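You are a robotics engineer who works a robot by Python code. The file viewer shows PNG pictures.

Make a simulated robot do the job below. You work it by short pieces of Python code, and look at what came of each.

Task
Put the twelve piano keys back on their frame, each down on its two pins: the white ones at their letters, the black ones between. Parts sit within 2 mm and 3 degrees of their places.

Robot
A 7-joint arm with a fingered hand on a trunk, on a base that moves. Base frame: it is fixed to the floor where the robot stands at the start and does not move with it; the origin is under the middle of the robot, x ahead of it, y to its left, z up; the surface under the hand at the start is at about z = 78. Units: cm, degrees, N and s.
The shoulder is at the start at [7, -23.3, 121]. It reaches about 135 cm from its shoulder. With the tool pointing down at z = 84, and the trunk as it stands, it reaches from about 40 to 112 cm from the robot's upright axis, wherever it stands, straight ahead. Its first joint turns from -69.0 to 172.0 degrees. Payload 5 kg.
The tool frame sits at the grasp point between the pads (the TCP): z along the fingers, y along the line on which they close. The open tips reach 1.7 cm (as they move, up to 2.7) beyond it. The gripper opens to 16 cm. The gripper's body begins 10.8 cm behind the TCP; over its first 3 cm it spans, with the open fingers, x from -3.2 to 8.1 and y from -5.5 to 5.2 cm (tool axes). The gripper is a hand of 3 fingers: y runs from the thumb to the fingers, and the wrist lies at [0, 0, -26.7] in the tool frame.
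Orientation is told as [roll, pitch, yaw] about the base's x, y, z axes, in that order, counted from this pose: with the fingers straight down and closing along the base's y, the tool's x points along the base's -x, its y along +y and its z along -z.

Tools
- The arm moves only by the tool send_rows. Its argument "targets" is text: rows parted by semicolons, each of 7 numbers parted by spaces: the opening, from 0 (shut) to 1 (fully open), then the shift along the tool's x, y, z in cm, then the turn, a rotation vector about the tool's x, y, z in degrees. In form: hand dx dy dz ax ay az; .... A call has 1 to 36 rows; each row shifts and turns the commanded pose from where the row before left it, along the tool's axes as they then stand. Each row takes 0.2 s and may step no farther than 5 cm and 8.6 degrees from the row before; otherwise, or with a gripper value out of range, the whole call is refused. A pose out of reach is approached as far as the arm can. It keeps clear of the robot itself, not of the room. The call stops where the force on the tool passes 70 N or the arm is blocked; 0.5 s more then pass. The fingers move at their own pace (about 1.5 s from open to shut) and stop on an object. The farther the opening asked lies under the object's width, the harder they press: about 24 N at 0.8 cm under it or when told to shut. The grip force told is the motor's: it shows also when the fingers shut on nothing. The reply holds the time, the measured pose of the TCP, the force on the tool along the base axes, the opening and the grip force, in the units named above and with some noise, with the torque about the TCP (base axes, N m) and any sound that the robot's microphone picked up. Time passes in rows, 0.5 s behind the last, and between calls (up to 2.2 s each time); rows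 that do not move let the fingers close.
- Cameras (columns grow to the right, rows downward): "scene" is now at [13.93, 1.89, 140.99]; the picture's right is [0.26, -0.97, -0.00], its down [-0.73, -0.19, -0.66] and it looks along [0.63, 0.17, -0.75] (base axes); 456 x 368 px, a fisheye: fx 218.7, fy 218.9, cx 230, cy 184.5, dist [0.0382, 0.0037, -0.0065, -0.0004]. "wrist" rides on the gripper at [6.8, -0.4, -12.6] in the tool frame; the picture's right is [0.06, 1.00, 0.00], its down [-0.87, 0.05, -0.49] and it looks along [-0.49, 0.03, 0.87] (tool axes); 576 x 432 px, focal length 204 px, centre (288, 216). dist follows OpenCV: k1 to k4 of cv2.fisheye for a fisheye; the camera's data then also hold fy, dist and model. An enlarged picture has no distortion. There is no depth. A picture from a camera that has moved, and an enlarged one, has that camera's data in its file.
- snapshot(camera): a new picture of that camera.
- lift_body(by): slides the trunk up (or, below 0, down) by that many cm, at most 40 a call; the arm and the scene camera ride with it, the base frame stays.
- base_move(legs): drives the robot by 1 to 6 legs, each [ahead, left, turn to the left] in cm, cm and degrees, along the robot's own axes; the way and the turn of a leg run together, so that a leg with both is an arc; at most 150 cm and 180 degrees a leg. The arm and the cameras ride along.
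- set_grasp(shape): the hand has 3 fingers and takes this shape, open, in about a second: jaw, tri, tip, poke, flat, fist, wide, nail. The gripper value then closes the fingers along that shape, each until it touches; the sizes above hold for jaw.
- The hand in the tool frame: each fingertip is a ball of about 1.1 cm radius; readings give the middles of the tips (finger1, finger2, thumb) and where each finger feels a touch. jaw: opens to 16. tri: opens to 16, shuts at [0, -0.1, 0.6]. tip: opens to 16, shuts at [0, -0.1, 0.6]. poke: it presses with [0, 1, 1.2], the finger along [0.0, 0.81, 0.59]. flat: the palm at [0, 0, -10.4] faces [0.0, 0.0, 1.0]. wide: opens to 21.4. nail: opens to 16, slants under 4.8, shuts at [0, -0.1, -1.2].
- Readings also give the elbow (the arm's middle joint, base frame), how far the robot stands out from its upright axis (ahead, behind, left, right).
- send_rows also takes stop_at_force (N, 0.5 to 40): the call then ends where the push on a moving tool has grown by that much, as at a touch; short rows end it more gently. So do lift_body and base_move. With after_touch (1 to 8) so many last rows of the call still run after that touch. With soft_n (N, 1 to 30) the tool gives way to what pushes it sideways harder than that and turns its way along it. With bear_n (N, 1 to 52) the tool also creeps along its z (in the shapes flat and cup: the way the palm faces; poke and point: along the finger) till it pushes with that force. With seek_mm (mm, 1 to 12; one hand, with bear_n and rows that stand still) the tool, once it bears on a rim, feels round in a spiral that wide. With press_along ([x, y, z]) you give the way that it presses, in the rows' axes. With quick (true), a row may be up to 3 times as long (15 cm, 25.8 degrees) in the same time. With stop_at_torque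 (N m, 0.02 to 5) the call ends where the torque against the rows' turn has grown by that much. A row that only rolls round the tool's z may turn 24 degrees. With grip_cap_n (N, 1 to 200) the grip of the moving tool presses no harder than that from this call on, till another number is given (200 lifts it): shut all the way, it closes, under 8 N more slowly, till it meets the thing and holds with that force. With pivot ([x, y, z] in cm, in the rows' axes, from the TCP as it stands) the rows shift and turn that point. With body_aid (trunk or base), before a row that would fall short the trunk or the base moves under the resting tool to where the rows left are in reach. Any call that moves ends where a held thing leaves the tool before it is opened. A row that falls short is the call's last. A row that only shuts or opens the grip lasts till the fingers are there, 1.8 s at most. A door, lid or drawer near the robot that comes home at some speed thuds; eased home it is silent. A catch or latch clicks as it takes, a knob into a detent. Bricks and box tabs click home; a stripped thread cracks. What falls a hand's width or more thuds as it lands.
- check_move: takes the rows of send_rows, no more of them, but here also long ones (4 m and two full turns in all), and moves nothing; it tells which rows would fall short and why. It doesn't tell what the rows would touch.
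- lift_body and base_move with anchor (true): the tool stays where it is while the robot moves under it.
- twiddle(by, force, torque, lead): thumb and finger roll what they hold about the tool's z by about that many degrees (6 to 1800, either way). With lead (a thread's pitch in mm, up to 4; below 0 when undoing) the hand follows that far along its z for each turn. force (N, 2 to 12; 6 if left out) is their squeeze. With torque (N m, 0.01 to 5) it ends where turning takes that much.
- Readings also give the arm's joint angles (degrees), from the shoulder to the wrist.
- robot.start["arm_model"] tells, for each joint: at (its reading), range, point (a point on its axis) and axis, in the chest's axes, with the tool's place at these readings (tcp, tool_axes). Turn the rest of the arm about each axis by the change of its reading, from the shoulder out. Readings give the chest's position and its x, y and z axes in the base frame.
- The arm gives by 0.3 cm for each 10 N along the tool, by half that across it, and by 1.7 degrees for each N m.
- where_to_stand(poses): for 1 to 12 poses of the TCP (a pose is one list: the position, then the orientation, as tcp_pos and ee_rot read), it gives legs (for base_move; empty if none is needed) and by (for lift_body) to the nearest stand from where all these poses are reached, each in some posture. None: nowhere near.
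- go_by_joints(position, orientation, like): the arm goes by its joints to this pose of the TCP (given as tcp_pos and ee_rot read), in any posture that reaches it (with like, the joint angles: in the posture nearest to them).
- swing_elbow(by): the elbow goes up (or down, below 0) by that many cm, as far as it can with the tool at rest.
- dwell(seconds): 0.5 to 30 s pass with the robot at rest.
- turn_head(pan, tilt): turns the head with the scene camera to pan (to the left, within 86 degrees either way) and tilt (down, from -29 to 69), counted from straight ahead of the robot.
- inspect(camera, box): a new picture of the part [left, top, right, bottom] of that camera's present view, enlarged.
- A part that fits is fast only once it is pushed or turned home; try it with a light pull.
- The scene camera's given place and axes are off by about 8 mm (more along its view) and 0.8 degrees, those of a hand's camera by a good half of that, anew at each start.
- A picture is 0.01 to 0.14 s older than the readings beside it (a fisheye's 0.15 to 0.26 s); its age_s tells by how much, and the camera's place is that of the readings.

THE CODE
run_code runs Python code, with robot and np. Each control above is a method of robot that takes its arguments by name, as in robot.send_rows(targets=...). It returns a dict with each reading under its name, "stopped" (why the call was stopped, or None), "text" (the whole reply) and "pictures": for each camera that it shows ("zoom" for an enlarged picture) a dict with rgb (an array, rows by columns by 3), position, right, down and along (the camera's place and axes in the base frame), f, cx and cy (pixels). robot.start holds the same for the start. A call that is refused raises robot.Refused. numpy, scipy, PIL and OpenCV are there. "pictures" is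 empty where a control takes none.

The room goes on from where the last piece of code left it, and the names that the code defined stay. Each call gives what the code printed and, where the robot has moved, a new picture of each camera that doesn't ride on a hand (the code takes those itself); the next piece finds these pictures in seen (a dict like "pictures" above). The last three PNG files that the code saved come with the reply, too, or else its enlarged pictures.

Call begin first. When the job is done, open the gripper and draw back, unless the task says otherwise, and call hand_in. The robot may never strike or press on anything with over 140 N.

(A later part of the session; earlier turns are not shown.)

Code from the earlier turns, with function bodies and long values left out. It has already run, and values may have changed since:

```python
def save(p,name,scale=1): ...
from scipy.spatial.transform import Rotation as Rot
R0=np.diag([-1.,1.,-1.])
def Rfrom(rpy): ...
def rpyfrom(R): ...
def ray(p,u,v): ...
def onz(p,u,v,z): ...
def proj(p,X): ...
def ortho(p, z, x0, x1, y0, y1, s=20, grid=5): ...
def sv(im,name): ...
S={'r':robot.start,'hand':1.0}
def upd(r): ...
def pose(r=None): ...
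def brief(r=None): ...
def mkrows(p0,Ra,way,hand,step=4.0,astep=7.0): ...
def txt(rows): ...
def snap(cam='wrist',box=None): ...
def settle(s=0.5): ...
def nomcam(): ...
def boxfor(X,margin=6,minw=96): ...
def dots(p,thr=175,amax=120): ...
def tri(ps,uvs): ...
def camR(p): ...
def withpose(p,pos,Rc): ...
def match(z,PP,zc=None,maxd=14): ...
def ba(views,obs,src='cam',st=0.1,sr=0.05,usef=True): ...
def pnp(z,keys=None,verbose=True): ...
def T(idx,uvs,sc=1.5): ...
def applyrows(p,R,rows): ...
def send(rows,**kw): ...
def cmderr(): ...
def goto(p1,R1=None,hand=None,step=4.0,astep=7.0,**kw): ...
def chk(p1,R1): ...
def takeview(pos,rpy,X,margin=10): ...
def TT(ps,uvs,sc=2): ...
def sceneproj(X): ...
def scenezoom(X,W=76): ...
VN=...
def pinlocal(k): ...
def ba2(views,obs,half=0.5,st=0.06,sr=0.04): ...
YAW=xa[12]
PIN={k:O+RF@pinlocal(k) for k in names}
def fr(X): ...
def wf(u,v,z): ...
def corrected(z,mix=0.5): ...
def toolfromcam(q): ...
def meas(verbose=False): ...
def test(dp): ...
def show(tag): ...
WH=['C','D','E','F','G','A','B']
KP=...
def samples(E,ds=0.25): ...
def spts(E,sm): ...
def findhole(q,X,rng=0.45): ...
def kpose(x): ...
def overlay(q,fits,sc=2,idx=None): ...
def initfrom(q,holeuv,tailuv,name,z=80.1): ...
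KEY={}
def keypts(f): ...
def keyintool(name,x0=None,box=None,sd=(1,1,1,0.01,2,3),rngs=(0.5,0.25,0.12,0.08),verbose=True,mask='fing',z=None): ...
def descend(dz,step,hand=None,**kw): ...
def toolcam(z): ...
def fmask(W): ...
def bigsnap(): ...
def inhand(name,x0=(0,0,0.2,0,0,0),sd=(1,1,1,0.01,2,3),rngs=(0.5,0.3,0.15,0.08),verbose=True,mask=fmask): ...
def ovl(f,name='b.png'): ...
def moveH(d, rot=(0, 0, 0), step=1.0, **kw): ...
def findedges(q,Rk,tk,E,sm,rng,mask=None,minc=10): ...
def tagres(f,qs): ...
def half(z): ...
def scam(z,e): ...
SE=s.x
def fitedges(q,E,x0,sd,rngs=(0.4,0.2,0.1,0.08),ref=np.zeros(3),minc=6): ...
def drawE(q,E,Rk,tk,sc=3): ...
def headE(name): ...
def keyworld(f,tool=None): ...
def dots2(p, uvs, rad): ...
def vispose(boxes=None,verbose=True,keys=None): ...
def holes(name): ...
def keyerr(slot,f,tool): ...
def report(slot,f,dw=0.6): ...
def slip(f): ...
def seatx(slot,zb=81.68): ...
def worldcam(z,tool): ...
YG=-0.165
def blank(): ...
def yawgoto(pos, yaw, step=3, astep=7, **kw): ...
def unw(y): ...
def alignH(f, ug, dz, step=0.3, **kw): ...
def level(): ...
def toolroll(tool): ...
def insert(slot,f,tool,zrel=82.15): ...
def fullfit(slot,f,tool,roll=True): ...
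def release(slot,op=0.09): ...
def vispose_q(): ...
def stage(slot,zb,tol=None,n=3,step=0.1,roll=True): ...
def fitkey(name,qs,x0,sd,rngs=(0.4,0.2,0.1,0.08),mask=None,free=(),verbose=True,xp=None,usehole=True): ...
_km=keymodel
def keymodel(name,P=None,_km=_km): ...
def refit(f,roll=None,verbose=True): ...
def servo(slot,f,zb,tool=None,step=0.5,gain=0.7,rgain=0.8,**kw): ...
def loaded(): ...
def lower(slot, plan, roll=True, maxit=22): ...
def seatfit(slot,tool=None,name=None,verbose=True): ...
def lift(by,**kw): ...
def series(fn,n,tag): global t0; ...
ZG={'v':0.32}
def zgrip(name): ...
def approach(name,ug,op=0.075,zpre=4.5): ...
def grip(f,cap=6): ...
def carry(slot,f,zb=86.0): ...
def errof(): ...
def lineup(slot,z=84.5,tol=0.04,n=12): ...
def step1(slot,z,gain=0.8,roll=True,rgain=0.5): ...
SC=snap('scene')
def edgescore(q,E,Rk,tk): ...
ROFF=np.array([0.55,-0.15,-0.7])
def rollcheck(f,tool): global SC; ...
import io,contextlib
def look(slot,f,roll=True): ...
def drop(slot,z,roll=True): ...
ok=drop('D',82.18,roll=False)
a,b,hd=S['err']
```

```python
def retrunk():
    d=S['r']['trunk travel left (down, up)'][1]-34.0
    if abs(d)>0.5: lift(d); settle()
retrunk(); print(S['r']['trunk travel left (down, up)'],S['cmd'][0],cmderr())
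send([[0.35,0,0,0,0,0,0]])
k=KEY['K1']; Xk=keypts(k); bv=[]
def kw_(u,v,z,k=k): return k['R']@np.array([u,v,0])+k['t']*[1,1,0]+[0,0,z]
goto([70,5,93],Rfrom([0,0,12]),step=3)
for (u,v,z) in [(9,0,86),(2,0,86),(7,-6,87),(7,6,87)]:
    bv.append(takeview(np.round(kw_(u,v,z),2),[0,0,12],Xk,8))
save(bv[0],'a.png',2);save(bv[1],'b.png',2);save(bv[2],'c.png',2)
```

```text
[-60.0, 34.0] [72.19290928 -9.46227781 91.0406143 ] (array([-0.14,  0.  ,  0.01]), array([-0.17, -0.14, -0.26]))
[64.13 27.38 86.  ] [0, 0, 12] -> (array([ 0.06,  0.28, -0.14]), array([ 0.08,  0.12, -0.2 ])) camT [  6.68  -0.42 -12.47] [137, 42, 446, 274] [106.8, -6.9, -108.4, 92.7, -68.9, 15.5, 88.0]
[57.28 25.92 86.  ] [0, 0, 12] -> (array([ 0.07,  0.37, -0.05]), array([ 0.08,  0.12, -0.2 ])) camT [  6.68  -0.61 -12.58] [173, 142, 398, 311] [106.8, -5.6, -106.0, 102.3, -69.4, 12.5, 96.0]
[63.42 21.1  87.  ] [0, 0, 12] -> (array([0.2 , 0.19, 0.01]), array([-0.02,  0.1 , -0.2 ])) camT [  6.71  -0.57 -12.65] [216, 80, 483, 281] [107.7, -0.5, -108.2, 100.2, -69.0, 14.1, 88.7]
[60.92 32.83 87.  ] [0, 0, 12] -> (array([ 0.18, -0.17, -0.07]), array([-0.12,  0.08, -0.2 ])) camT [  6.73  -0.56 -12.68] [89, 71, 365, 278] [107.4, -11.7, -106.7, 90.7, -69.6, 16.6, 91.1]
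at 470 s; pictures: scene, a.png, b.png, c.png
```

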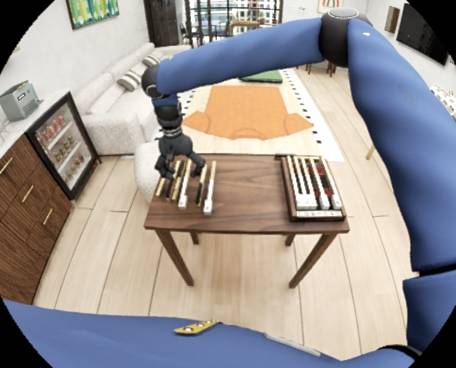

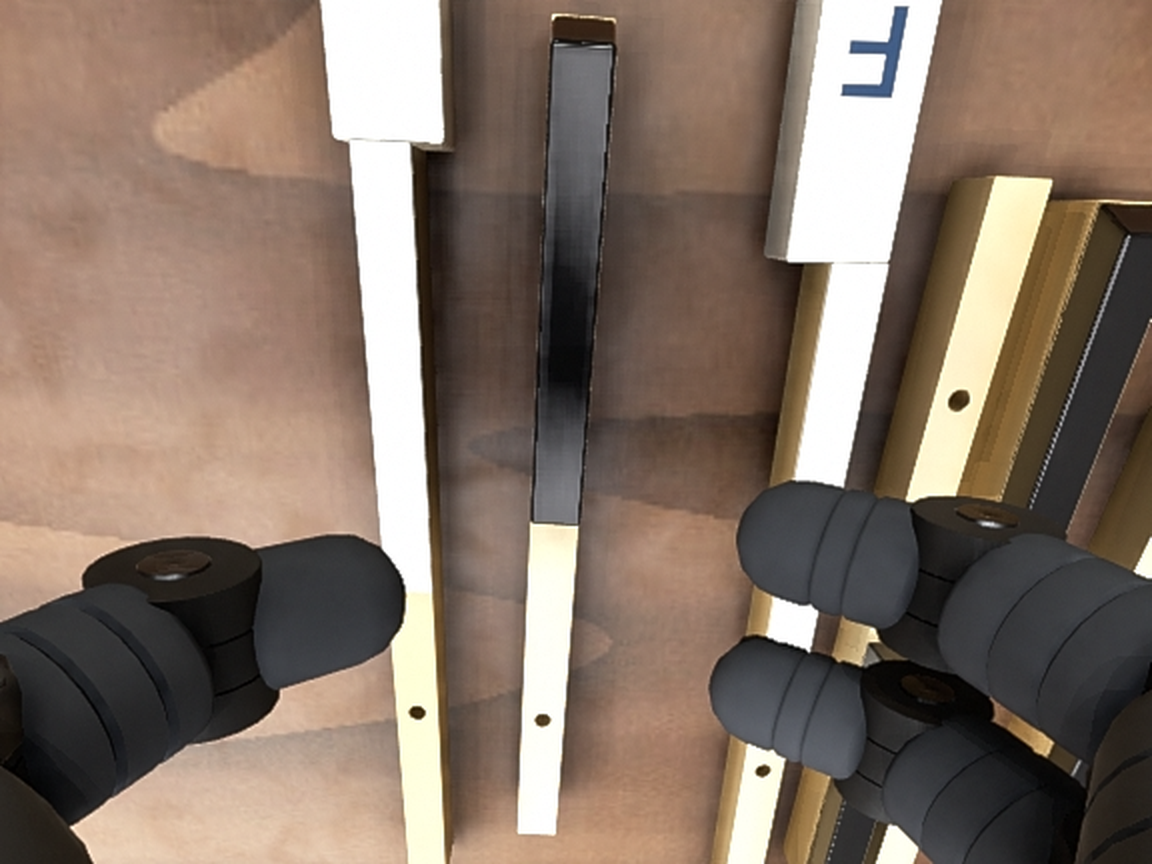

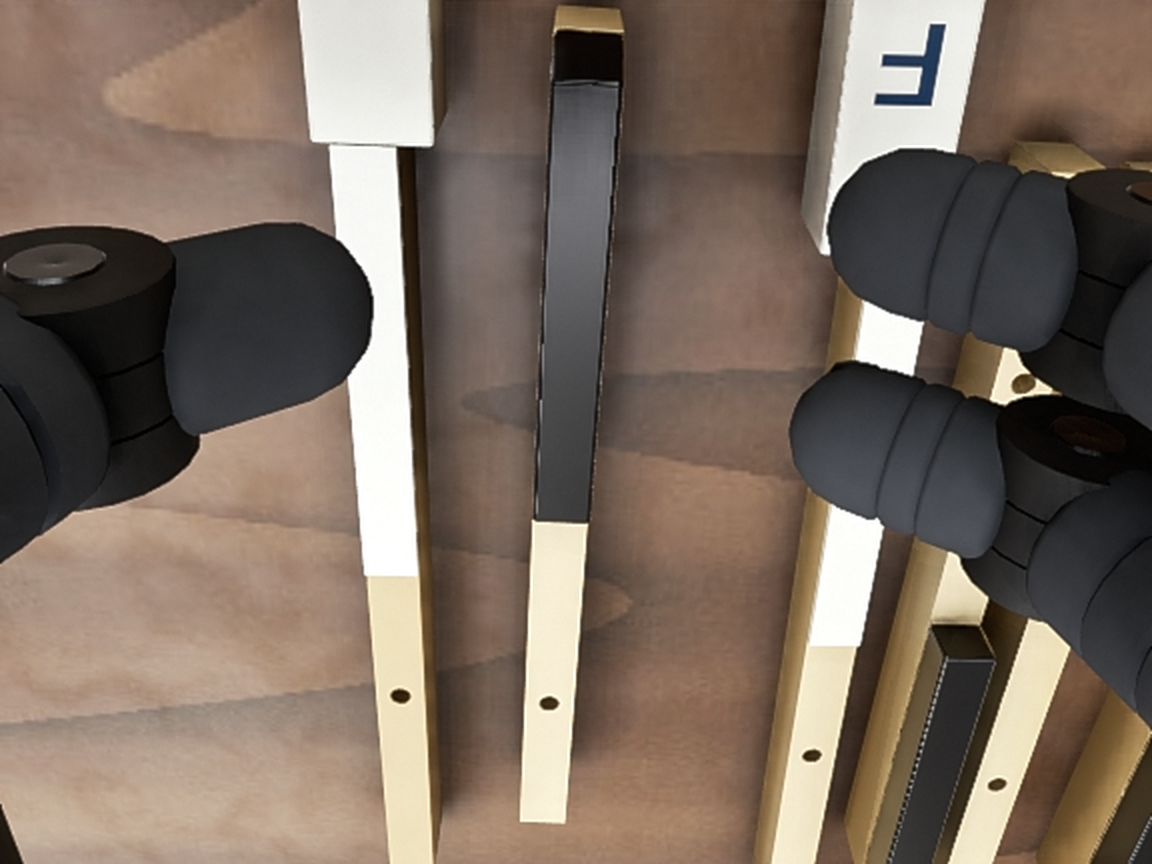

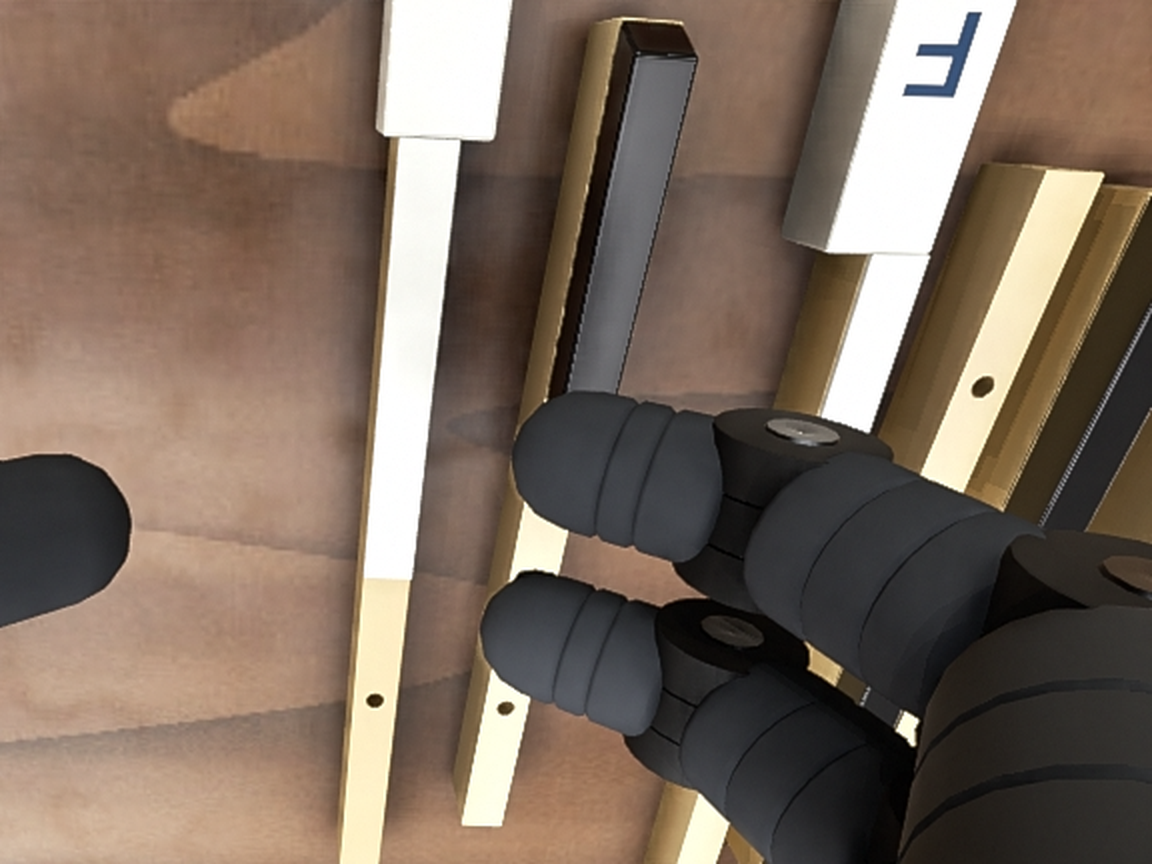

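```python
qb=[]
for z in bv:
    q=corrected(z); fa=fitkey('A',[q],KEY['A']['x'],[.3,.3,.3,0.001,0.05,0.3],rngs=(0.3,0.15,0.1),verbose=False)
    ff=fitkey('F',[q],KEY['F']['x'],[.3,.3,.3,0.001,0.05,0.3],rngs=(0.3,0.15,0.1),verbose=False)
    print(np.round(fa['x'],3),np.round(ff['x'],3))
    qb.append(withpose(q,q['position']+KEY['A']['x'][:3]-fa['x'][:3],camR(q)))
kk=fitkey('K1',qb[:2],KEY['K1']['x'],[.3,.3,0.001,0.001,0.001,1],free=('bL',))
def tok(X): return np.round(kk['R'].T@(X-kk['t']),3)
for nm,uv in {'eb back R':[(533,522),(535,520)],'eb back L':[(578,523),(588,521)],'eb front top R':[(553,43),(554,82)],'eb front top L':[(614,45),(622,83)],'wood front R':[(552,14),(554,28)],'wood front L':[(616,17),(623,30)]}.items():
    X,e=TT(qb[:2],uv); print(nm,tok(X),e)
X,e=TT(qb[:3],[(553,43),(554,82),(636,55)]); print(tok(X),e)
X,e=TT(qb[:3],[(614,45),(622,83),(696,58)]); print(tok(X),e)
X,e=TT(qb[:3],[(616,17),(623,30),(683,21)]); print(tok(X),e)
print(tok(onz(qb[0],583/2-.25,15.5/2-.25,80.1)),tok(onz(qb[1],588/2-.25,29/2-.25,80.1)))
SC=snap('scene'); z5=scenezoom([89.5,-8,80],50); save(z5,'a.png',2)
```

```text
[64.396 23.498 80.106  0.    -0.002 12.985] [63.803 33.957 80.096 -0.     0.004 14.395]
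[64.405 23.499 80.102  0.    -0.008 13.071] [63.704 33.908 80.166 -0.     0.001 14.488]
[64.344 23.473 80.166  0.    -0.003 12.956] [63.743 34.058 79.977 -0.     0.003 14.341]
[64.426 23.527 80.088  0.    -0.003 12.956] [63.834 33.99  80.072 -0.     0.003 14.369]
K1 [66.53  27.858 80.1   -0.    -0.    11.967] sd [0.007 0.005 0.001 0.001 0.025] {'bL': 20.499} hole [[0.2, -0.1], [-0.1, 0.1]] {'woodL': (72, 0.2), 'ebL': (64, -0.4), 'woodR': (72, 0.2), 'ebR': (64, -0.4), 'tail': (14, 0.0)}
eb back R [ 9.478 -0.52   3.12 ] [0.1 0.1]
eb back L [9.443 0.571 3.11 ] [0.2 0.2]
eb front top R [ 0.368 -0.531  3.23 ] [0.1 0.2]
eb front top L [0.327 0.581 3.2  ] [0.2 0.2]
wood front R [-0.249 -0.595  2.02 ] [0.1 0.1]
wood front L [-0.28   0.608  2.   ] [0.5 0.5]
[ 0.377 -0.533  3.24 ] [0.1 0.3 0.2]
[0.337 0.579 3.19 ] [0.5 0.3 0.7]
[-0.278  0.618  2.02 ] [0.4 0.7 0.3]
[-0.268  0.     2.   ] [-0.266 -0.011  2.   ]
at 470 s; pictures: a.png
```

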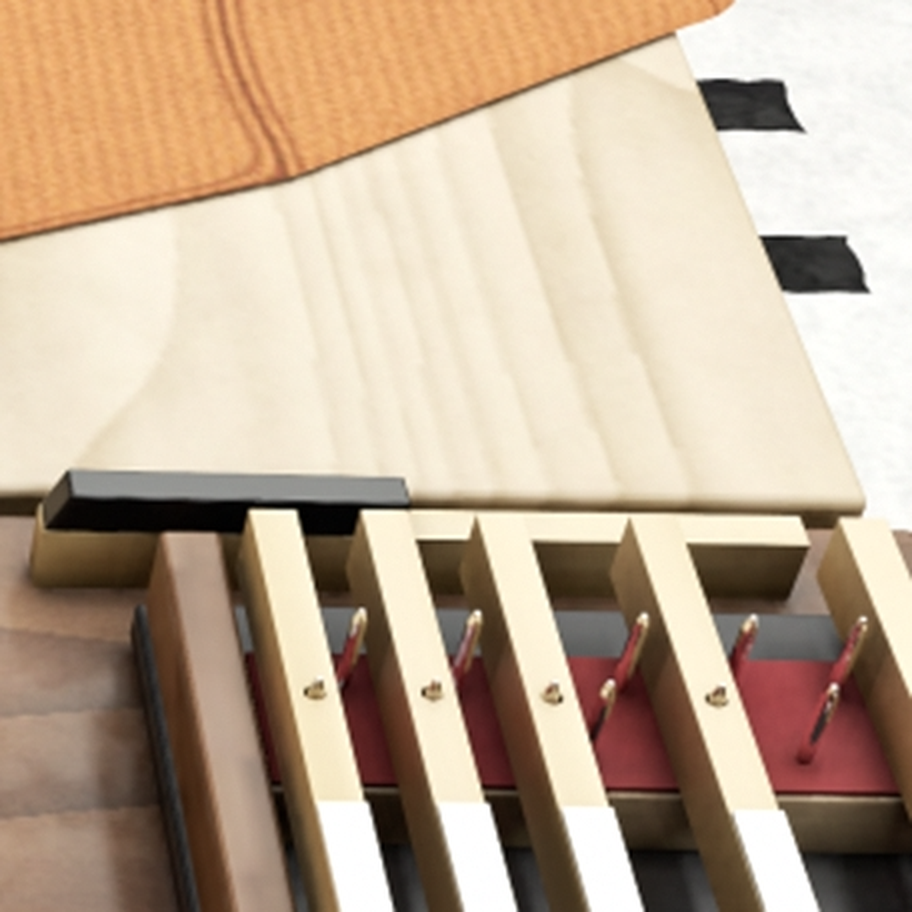

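```python
KP.update(eb0=0.35,eb1=9.5,ebz=3.2,ebw=0.56,b0=-0.2)
def keymodel(name,P=None):
    P=P or KP
    if name in WH:
        E,h=_km(name,P); return [(a,b,i,(0 if t=='tail' else p),t) for a,b,i,p,t in E],h
    hw=P['hw']; zw=P['zw']; E=[]
    def e(a,b,inn,pol,tag): E.append((np.array(a,float),np.array(b,float),np.array(inn,float),pol,tag))
    for s in (1,-1):
        e([P['eb1']+1.8,s*hw,zw],[P['bL']-0.3,s*hw,zw],[0,-s,0],1,'wood')
        e([P['eb0']+0.3,s*P['ebw'],P['ebz']-0.03],[P['eb1']-0.3,s*P['ebw'],P['ebz']-0.03],[0,-s,0],-1,'eb')
    e([P['b0'],-0.4,zw],[P['b0'],0.4,zw],[1,0,0],-1,'ebbase')
    e([P['bL'],-hw+0.15,zw],[P['bL'],hw-0.15,zw],[-1,0,0],0,'tail')
    return E,np.array([P['bhole'],0,zw])
for q in qb[:3]:
    f=fitkey('K1',[q],kk['x'],[.3,.3,0.001,0.001,0.001,1],free=('b0','ebw'),rngs=(0.2,0.12,0.1))
def fmask(W): return (W[:,0]<-3.0)|(W[:,0]>4.3+np.clip(0.3-W[:,2],0,2)*0.85)
def inhand(name,x0=(0,0,0.2,0,0,0),sd=(1,1,1,0.01,2,3),rngs=(0.5,0.3,0.15,0.08),verbose=True,mask=fmask):
    z2=snap(box=[192,0,384,144] if name in WH else [216,50,360,158]); z3=snap(box=[208,215,368,335])
    qs=[toolcam(z2),toolcam(z3)]
    f=fitkey(name,qs,x0,sd,rngs=rngs,mask=mask,verbose=verbose); f['qs']=qs; f['raw']=[z2,z3]
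    return f
KEY['K1']=kk
ZG['v']=0.36
fK=approach('K1',7.3,0.07,zpre=4.0)
SC=snap('scene'); zs=scenezoom(pose()[0],50); save(zs,'c.png',1.5)
```

```text
K1 [66.541 27.854 80.1   -0.    -0.    11.916] sd [0.01  0.007 0.001 0.001 0.032] {'b0': -0.243, 'ebw': 0.595} hole [[0.1, 0.0]] {'woodL': (35, 0.3), 'ebL': (34, 0.2), 'woodR': (35, 0.2), 'ebR': (34, -0.1), 'ebbase': (6, -0.0), 'tail': (7, 0.0)}
K1 [66.522 27.857 80.1   -0.    -0.    12.019] sd [0.01  0.006 0.001 0.001 0.028] {'b0': -0.229, 'ebw': 0.608} hole [[0.0, 0.0]] {'woodL': (35, 0.2), 'ebL': (34, -0.1), 'woodR': (35, 0.1), 'ebR': (34, -0.5), 'ebbase': (6, -0.0), 'tail': (7, 0.0)}
K1 [66.542 27.876 80.1   -0.    -0.    11.684] sd [0.009 0.007 0.001 0.001 0.044] {'b0': -0.239, 'ebw': 0.54} hole [[0.2, 0.0]] {'woodL': (20, 0.3), 'ebL': (24, 0.8), 'woodR': (25, 0.1), 'ebR': (23, -1.0), 'ebbase': (6, -0.0), 'tail': (7, -0.1)}
K1 [ 4.185  0.155 -4.458  0.068 -0.097  0.064] sd [0.014 0.009 0.026 0.245 0.042] {} hole [[0.1, 0.0]] {'woodL': (35, 0.2), 'ebL': (32, 0.8), 'woodR': (35, 0.2), 'ebR': (34, 0.6), 'ebbase': (6, 0.0), 'tail': (7, 0.0)}
  grip point [-0.022  0.053  0.017] yaw 0.02 touch None F [0.02, 0.84, -0.45] w 1.21 [0.0, 0.1, 11.8]
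[ 4.178 -0.111 -0.633 -0.     0.137  0.015] {'woodL': (30, 0.1), 'ebL': (14, 1.4), 'woodR': (30, -0.1), 'ebR': (14, 2.9), 'ebbase': (6, -0.0), 'tail': (7, 0.1)}
at 482 s; pictures: scene, a.png, b.png, c.png
```

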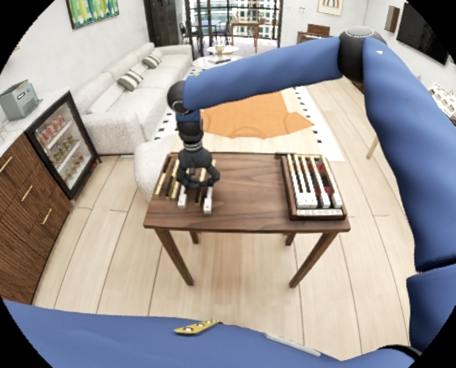

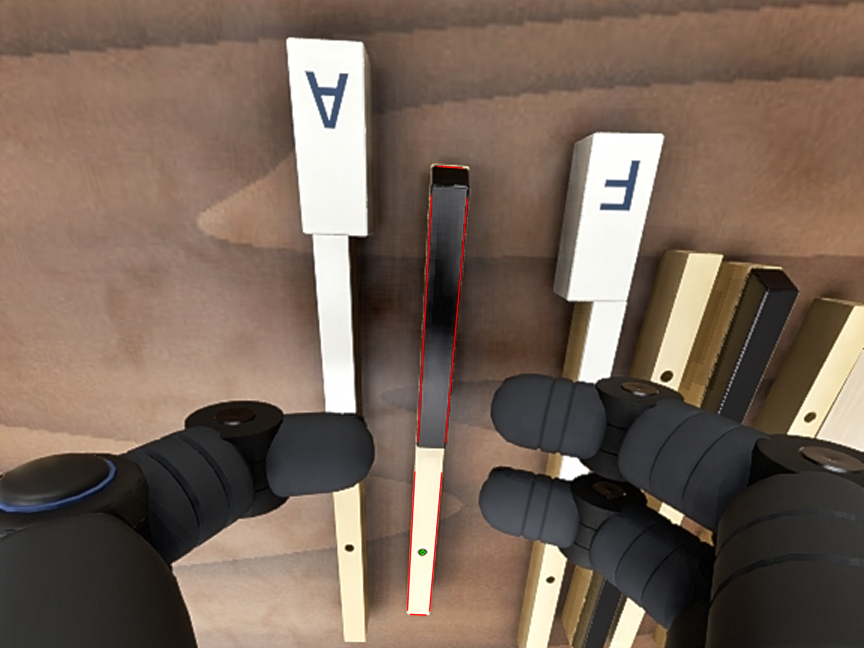

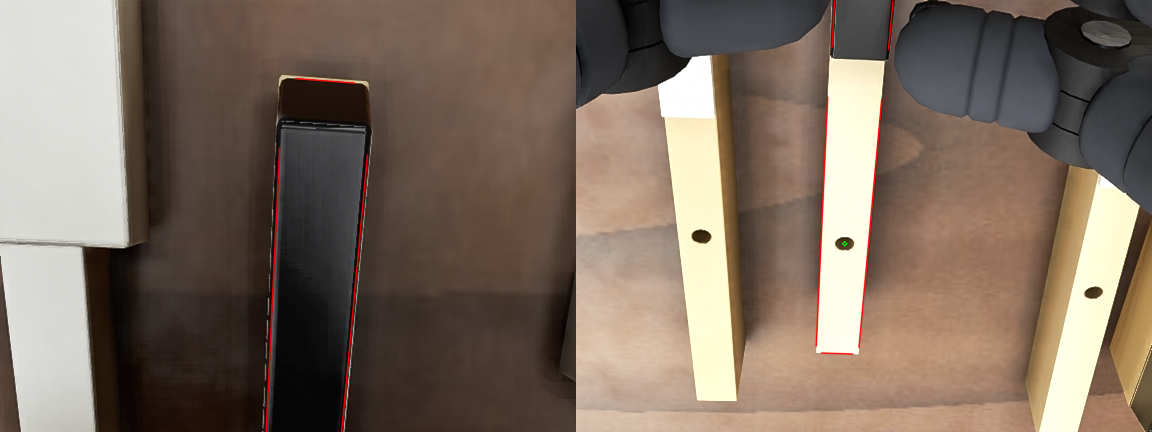

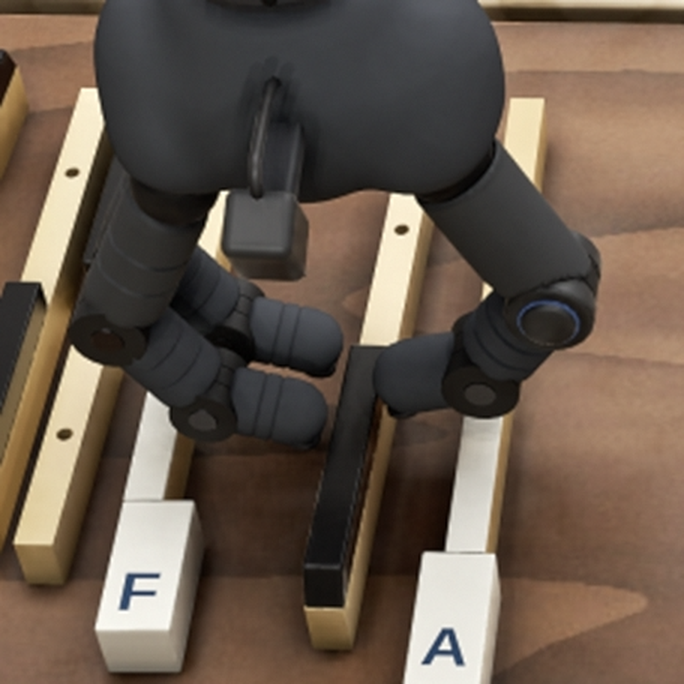

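```python
KP.update(ebw=0.598,b0=-0.235)
fK=inhand('K1',fK['x'],sd=(.5,.5,.2,0.01,.3,2),rngs=(0.2,0.12,0.1))
fK=grip(fK,7)
r=settle(4); g=inhand('K1',fK['x'],sd=(.5,.5,.3,0.01,1.5,2),rngs=(0.3,0.2,0.12,0.1)); print(r['width'],r.get('touch')); ovl(g)
zs=scenezoom(pose()[0]+[-4,-1,0],50); save(zs,'c.png',1.5)
```

```text
K1 [ 4.207 -0.114 -0.67  -0.     0.019  0.052] sd [0.005 0.003 0.01  0.122 0.023] {} hole [[0.0, 0.0]] {'woodL': (30, 0.2), 'ebL': (14, -0.2), 'woodR': (30, -0.1), 'ebR': (14, -0.6), 'ebbase': (6, -0.0), 'tail': (7, 0.1)}
closed w 0.41 g 7.1 touch [[1.46, 0.53, -0.22], [-1.51, 0.53, -0.22], [0.03, -0.68, -0.16]] [-0.05, 0.32, 0.69]
K1 [ 4.207 -0.203 -0.717 -0.001  0.036 -0.075] sd [0.005 0.003 0.011 0.136 0.022] {} hole [[0.1, 0.0]] {'woodL': (30, 0.1), 'ebL': (14, 0.9), 'woodR': (30, 0.3), 'ebR': (14, -0.5), 'ebbase': (6, -0.0), 'tail': (7, 0.1)}
  lifted 0.37 [0.15, 0.14, -0.15]
K1 [ 4.209 -0.161 -0.7    0.     0.134  0.478] sd [0.005 0.003 0.011 0.151 0.024] {} hole [[-0.2, -0.0]] {'woodL': (30, 0.0), 'ebL': (14, -1.7), 'woodR': (30, -0.1), 'ebR': (14, 1.2), 'ebbase': (6, 0.0), 'tail': (7, -0.0)}
0.42 [[1.52, 0.41, -0.16], [-1.54, 0.39, -0.22], [0.04, -0.75, -0.07]]
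at 489 s; pictures: scene, b.png, c.png
```

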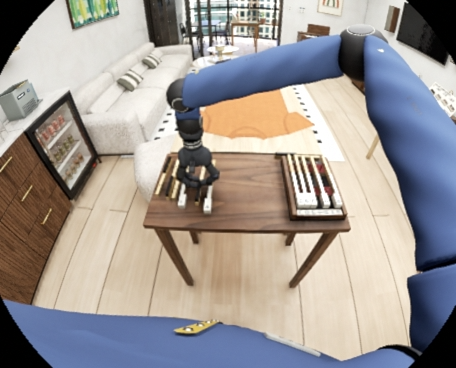

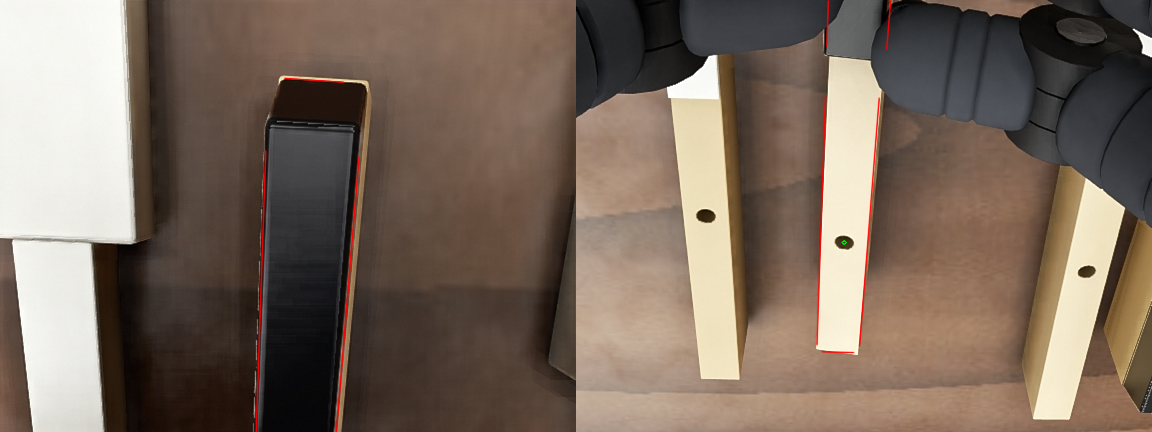

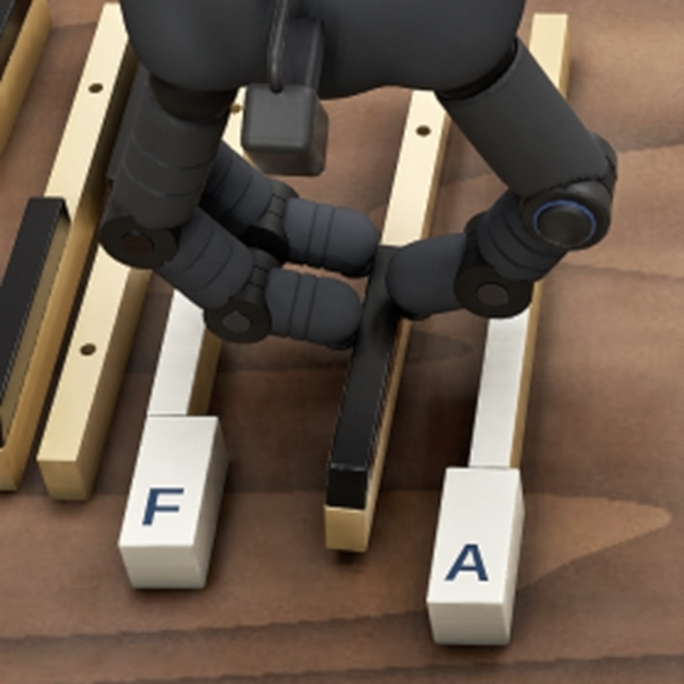

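```python
def blackE():
    h=0.612; A=np.array; u0=-0.27
    return [(A([u0,-h+.15,0]),A([u0,h-.15,0]),A([0,0,1.]),0,'bot'),
            (A([u0,-h,0.15]),A([u0,-h,1.85]),A([0,1.,0]),0,'right'),
            (A([u0,h,0.15]),A([u0,h,1.85]),A([0,-1.,0]),0,'left'),
            (A([u0,-h+.15,2.01]),A([u0,h-.15,2.01]),A([0,0,1.]),0,'mid'),
            (A([0.6,-0.59,3.18]),A([4.2,-0.59,3.18]),A([0,1.,0]),0,'topr'),
            (A([0.0,h,2.0]),A([4.2,h,2.0]),A([0,0,1.]),0,'midl'),
            (A([0.0,h,0.0]),A([4.2,h,0.0]),A([0,0,1.]),0,'botl')]
print(S['r']['fingertips'])
moveH([0,0,-0.62],step=0.1,stop_at_force=3); r=settle(); print(r['mean force'])
r=send([[0.075,0,0,0,0,0,0]]*3); brief()
f=inhand('K1',[4.2,-0.1,-0.7,0,0,0],sd=(.5,.5,.3,0.01,.3,2),rngs=(0.4,0.25,0.12,0.1)); ovl(f)
```

```text
[[1.55, 1.26, -1.23], [-1.49, 1.19, -1.23], [0.02, -1.61, -1.39]]
[-0.1, -0.03, -0.08]
t 492.4 pos [62.4, 27.2, 81.03] rot [0.0, 0.1, 11.8] F [-0.9, 0.4, -1.0] M [0.0, -0.02, -0.02] w 1.03 g 0.0 stop None
K1 [ 4.206 -0.085 -0.779  0.     0.002  0.064] sd [0.005 0.003 0.01  0.123 0.023] {} hole [[0.0, 0.0]] {'woodL': (30, 0.2), 'ebL': (14, -0.1), 'woodR': (30, -0.1), 'ebR': (14, -0.6), 'ebbase': (6, -0.0), 'tail': (7, 0.1)}
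at 492 s; pictures: scene, b.png
```

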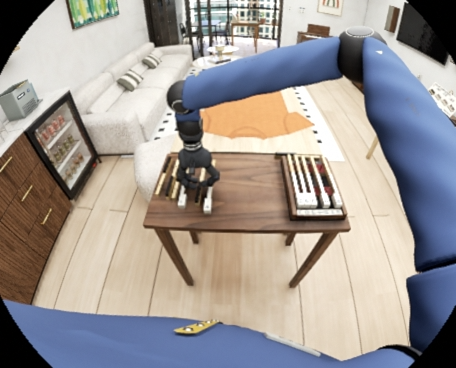

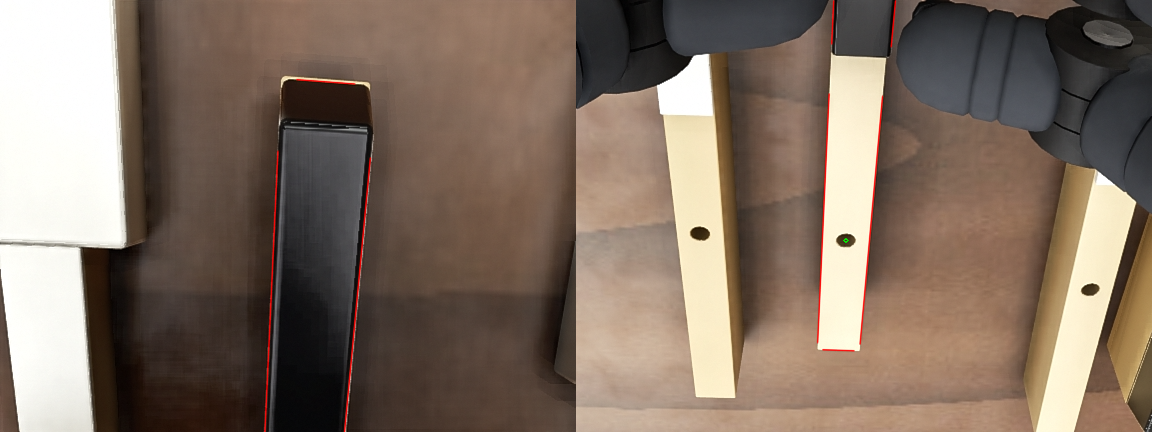

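```python
_km2=keymodel
def keymodel(name,P=None,_km2=_km2):
    E,h=_km2(name,P)
    if name not in WH:
        for s in (1,-1): E.append((np.array([-0.235+0.585*.12,s*0.598,2.0+1.2*.12]),np.array([-0.235+0.585*.85,s*0.598,2.0+1.2*.85]),np.array([0,-s,0.]),-1,'slope'))
    return E,h
f=inhand('K1',f['x'],sd=(.5,.5,.3,10,.3,2),rngs=(0.2,0.12,0.1))
f_=fitkey('K1',g['qs'],[4.2,-0.15,-0.7,5,0,0],(.5,.5,.3,10,1.5,2),rngs=(0.2,0.12,0.1),mask=fmask); f_['qs']=g['qs']; ovl(f_,'a.png')
def alignB(f,ug,ztop,roll,step=1.0):
    # bring the key's top point to H (0,YG,ztop) with that roll in the hand
    top=3.2 if f['name'] not in WH else 2.2
    P_=f['R']@np.array([ug,0,top])+f['t']; Rn=f['R']@Rot.from_euler('x',roll,degrees=True).as_matrix().T
    e=Rot.from_matrix(Rn).as_euler('xyz',degrees=True); e[1]=0; Rn=Rot.from_euler('xyz',e,degrees=True).as_matrix()
    moveH(P_-Rn@np.array([0,YG,ztop]),e,step=step); return settle()
def toppt(f,ug): return f['R']@np.array([ug,0,3.2 if f['name'] not in WH else 2.2])+f['t']
f=inhand('K1',[*f['x'][:3],0,*f['x'][4:]],sd=(.5,.5,.3,0.01,.3,2),rngs=(0.2,0.12,0.1),verbose=False)
for i in range(4):
    r=alignB(f,7.3,0.54,3.5)
    f=inhand('K1',[4.2,YG+0.07,-0.66,3.5,0,0],sd=(.5,.5,.3,0.01,.3,2),rngs=(0.3,0.2,0.12,0.1),verbose=False); P_=toppt(f,7.3); print(np.round(P_,3),r['ee_rot'],r.get('touch'))
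    if abs(P_[1]-YG)<0.08 and abs(P_[2]-0.55)<0.045: break
def watch(f,n=3,dt=2):
    for i in range(n):
        r=settle(dt); f=inhand(f['name'],f['x'],sd=(.5,.5,.3,10,1.5,2),rngs=(0.3,0.2,0.12,0.1),verbose=False); print(np.round(f['x'],2),np.round(toppt(f,7.3),2),r['width'],r['grasp_force'],r.get('touch'))
    return f
r=send([[0.0,0,0,0,0,0,0]]*3,grip_cap_n=4); print(r['width'],r.get('touch'),r['mean force'])
p,R=S['cmd']; goto(p+[0,0,0.5],step=0.15); f=watch(f); ovl(f)
```

```text
K1 [ 4.204 -0.084 -0.787 -0.16  -0.096  0.055] sd [0.005 0.003 0.009 0.114 0.018] {} hole [[0.1, -0.0]] {'woodL': (30, 0.2), 'ebL': (14, -0.3), 'woodR': (30, -0.1), 'ebR': (14, -0.2), 'ebbase': (6, 0.1), 'tail': (7, -0.1), 'slopeL': (8, -0.2), 'slopeR': (8, -0.3)}
K1 [ 4.21  -0.117 -0.699  6.259  0.14   0.003] sd [0.005 0.003 0.01  0.122 0.019] {} hole [[0.1, 0.0]] {'woodL': (30, -0.1), 'ebL': (14, -1.6), 'woodR': (30, 0.0), 'ebR': (14, 1.2), 'ebbase': (6, 0.1), 'tail': (7, 0.0), 'slopeL': (8, 0.2), 'slopeR': (8, -0.5)}
[-0.01  -0.213  0.607] [-3.4, 0.0, 11.7] None
[ 0.014 -0.089  0.517] [-3.4, 0.0, 11.7] None
0.45 [[1.53, 0.56, -0.32], [-1.53, 0.64, -0.16], [0.11, -0.66, -0.24]] [0.11, 0.14, 0.67]
[ 4.21 -0.05 -0.66  3.69 -0.01  0.08] [ 0.01 -0.13  0.54] 0.45 4.2 [[1.59, 0.61, -0.29], [-1.56, 0.6, -0.23], [0.09, -0.74, -0.19]]
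[ 4.21 -0.05 -0.66  3.7  -0.03  0.08] [ 0.01 -0.13  0.53] 0.45 4.1 [[1.53, 0.56, -0.3], [-1.52, 0.6, -0.22], [0.12, -0.74, -0.18]]
[ 4.21 -0.05 -0.66  3.7  -0.    0.08] [ 0.01 -0.13  0.54] 0.45 4.0 [[1.46, 0.66, -0.3], [-1.52, 0.59, -0.15], [0.1, -0.68, -0.19]]
at 503 s; pictures: scene, a.png, b.png
```

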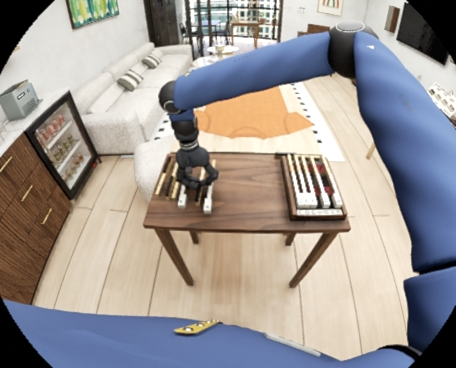

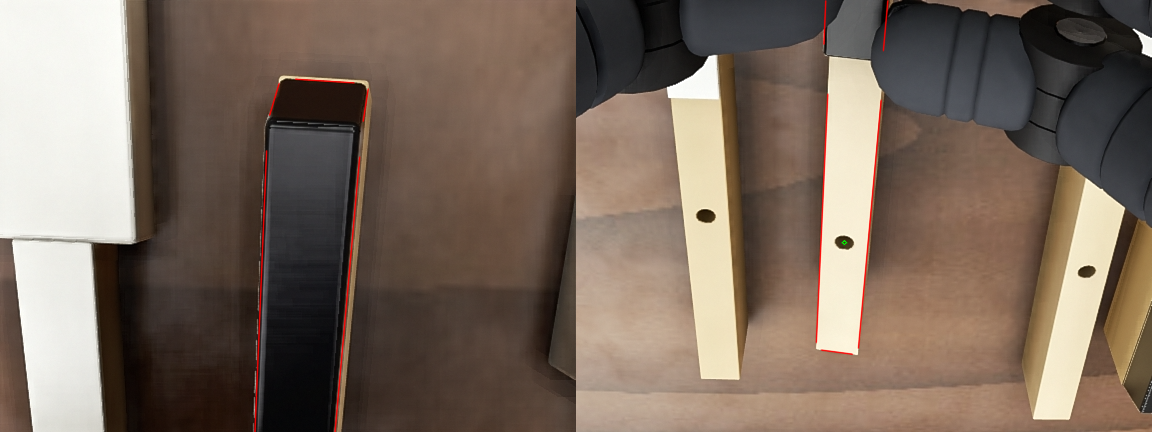

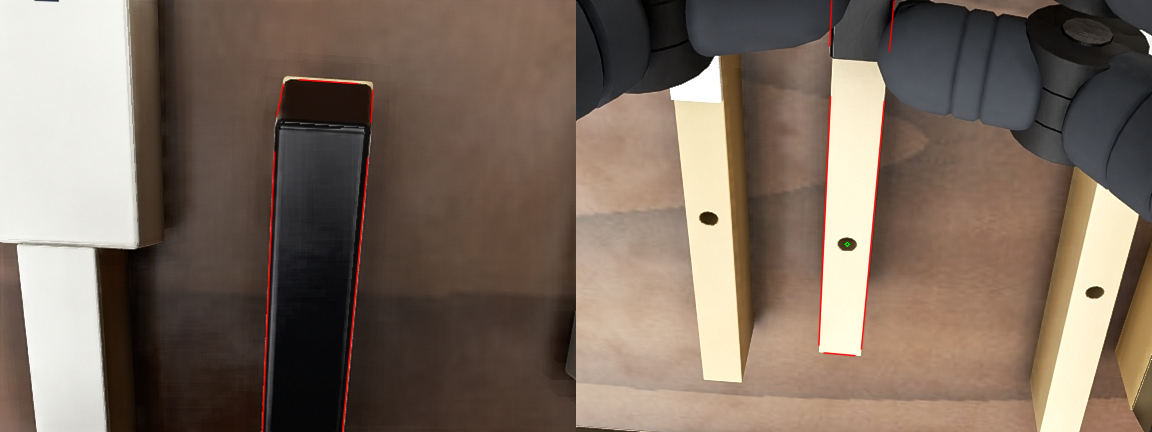

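```python
def yawgoto(pos,yaw,step=3,astep=7,roll=0,pitch=0,**kw):
    p,R=S['cmd']; e=rpyfrom(R); y0=e[2]
    if y0<-110: y0+=360
    n=int(max(1,np.ceil(abs(yaw-y0)/45))); way=[(p+(np.array(pos)-p)*(i+1)/n,Rfrom([e[0]+(roll-e[0])*(i+1)/n,e[1]+(pitch-e[1])*(i+1)/n,y0+(yaw-y0)*(i+1)/n])) for i in range(n)]
    return send(mkrows(p,R,way,S['hand'],step,astep),**kw)
def refit(f,roll=None,verbose=True):
    x=f['x'].copy()
    if roll is not None: x[3]=roll
    return inhand(f['name'],x,sd=(.3,.3,.2,0.001 if f['name'] in WH else 5,2,1),rngs=(0.3,0.2,0.15,0.1) if f['name'] in WH else (0.2,0.15,0.1),verbose=verbose)
_look=look
def look(slot,f,roll=True): return _look(slot,f,roll and f['name'] in WH)
def carry(slot,f,zb=86.0):
    p,R=S['cmd']; goto([p[0],p[1],91.5],step=1.0)
    hf,hb=holes(f['name']); b=f['R']@hb+f['t']; ro=-f['x'][3]; yw=YAW-f['x'][5]
    Ry=Rfrom([ro,0,yw])@R0.T
    tgt=PIN['B'+slot]*[1,1,0]+[0,0,zb]-Ry@b
    yawgoto([tgt[0],tgt[1],91.5],yw,step=1.5,astep=4,roll=ro)
    goto(tgt,step=1.0)
    S['f']=f; return look(slot,f)
carry('C#',f,85.6); ovl(S['f']); print(S['f']['eb'],S['vis']['used'])
w=snap(); save(w,'a.png',2)
```

```text
C# pins 8 sd [0.013 0.013] front [-0.01 -0.35 85.42] back [-0.01 -0.33 85.64] nose -0.36 | inhand [ 4.2  -0.12 -0.66 -1.8  -1.08  0.21] wroll -5.4 (0.00) F [-0.13, -0.38, -0.29] w 0.55 dz [-0.14  0.1 ]
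{'woodL': (19, 0.3), 'ebL': (14, 0.7), 'woodR': (16, -0.3), 'ebR': (14, 0.2), 'ebbase': (6, 0.1), 'slopeL': (8, -0.3), 'slopeR': (8, -0.1)} ['FA', 'FF', 'FA#', 'FG#', 'FF#', 'FD#', 'BF#', 'BD#']
at 513 s; pictures: scene, b.png, a.png
```

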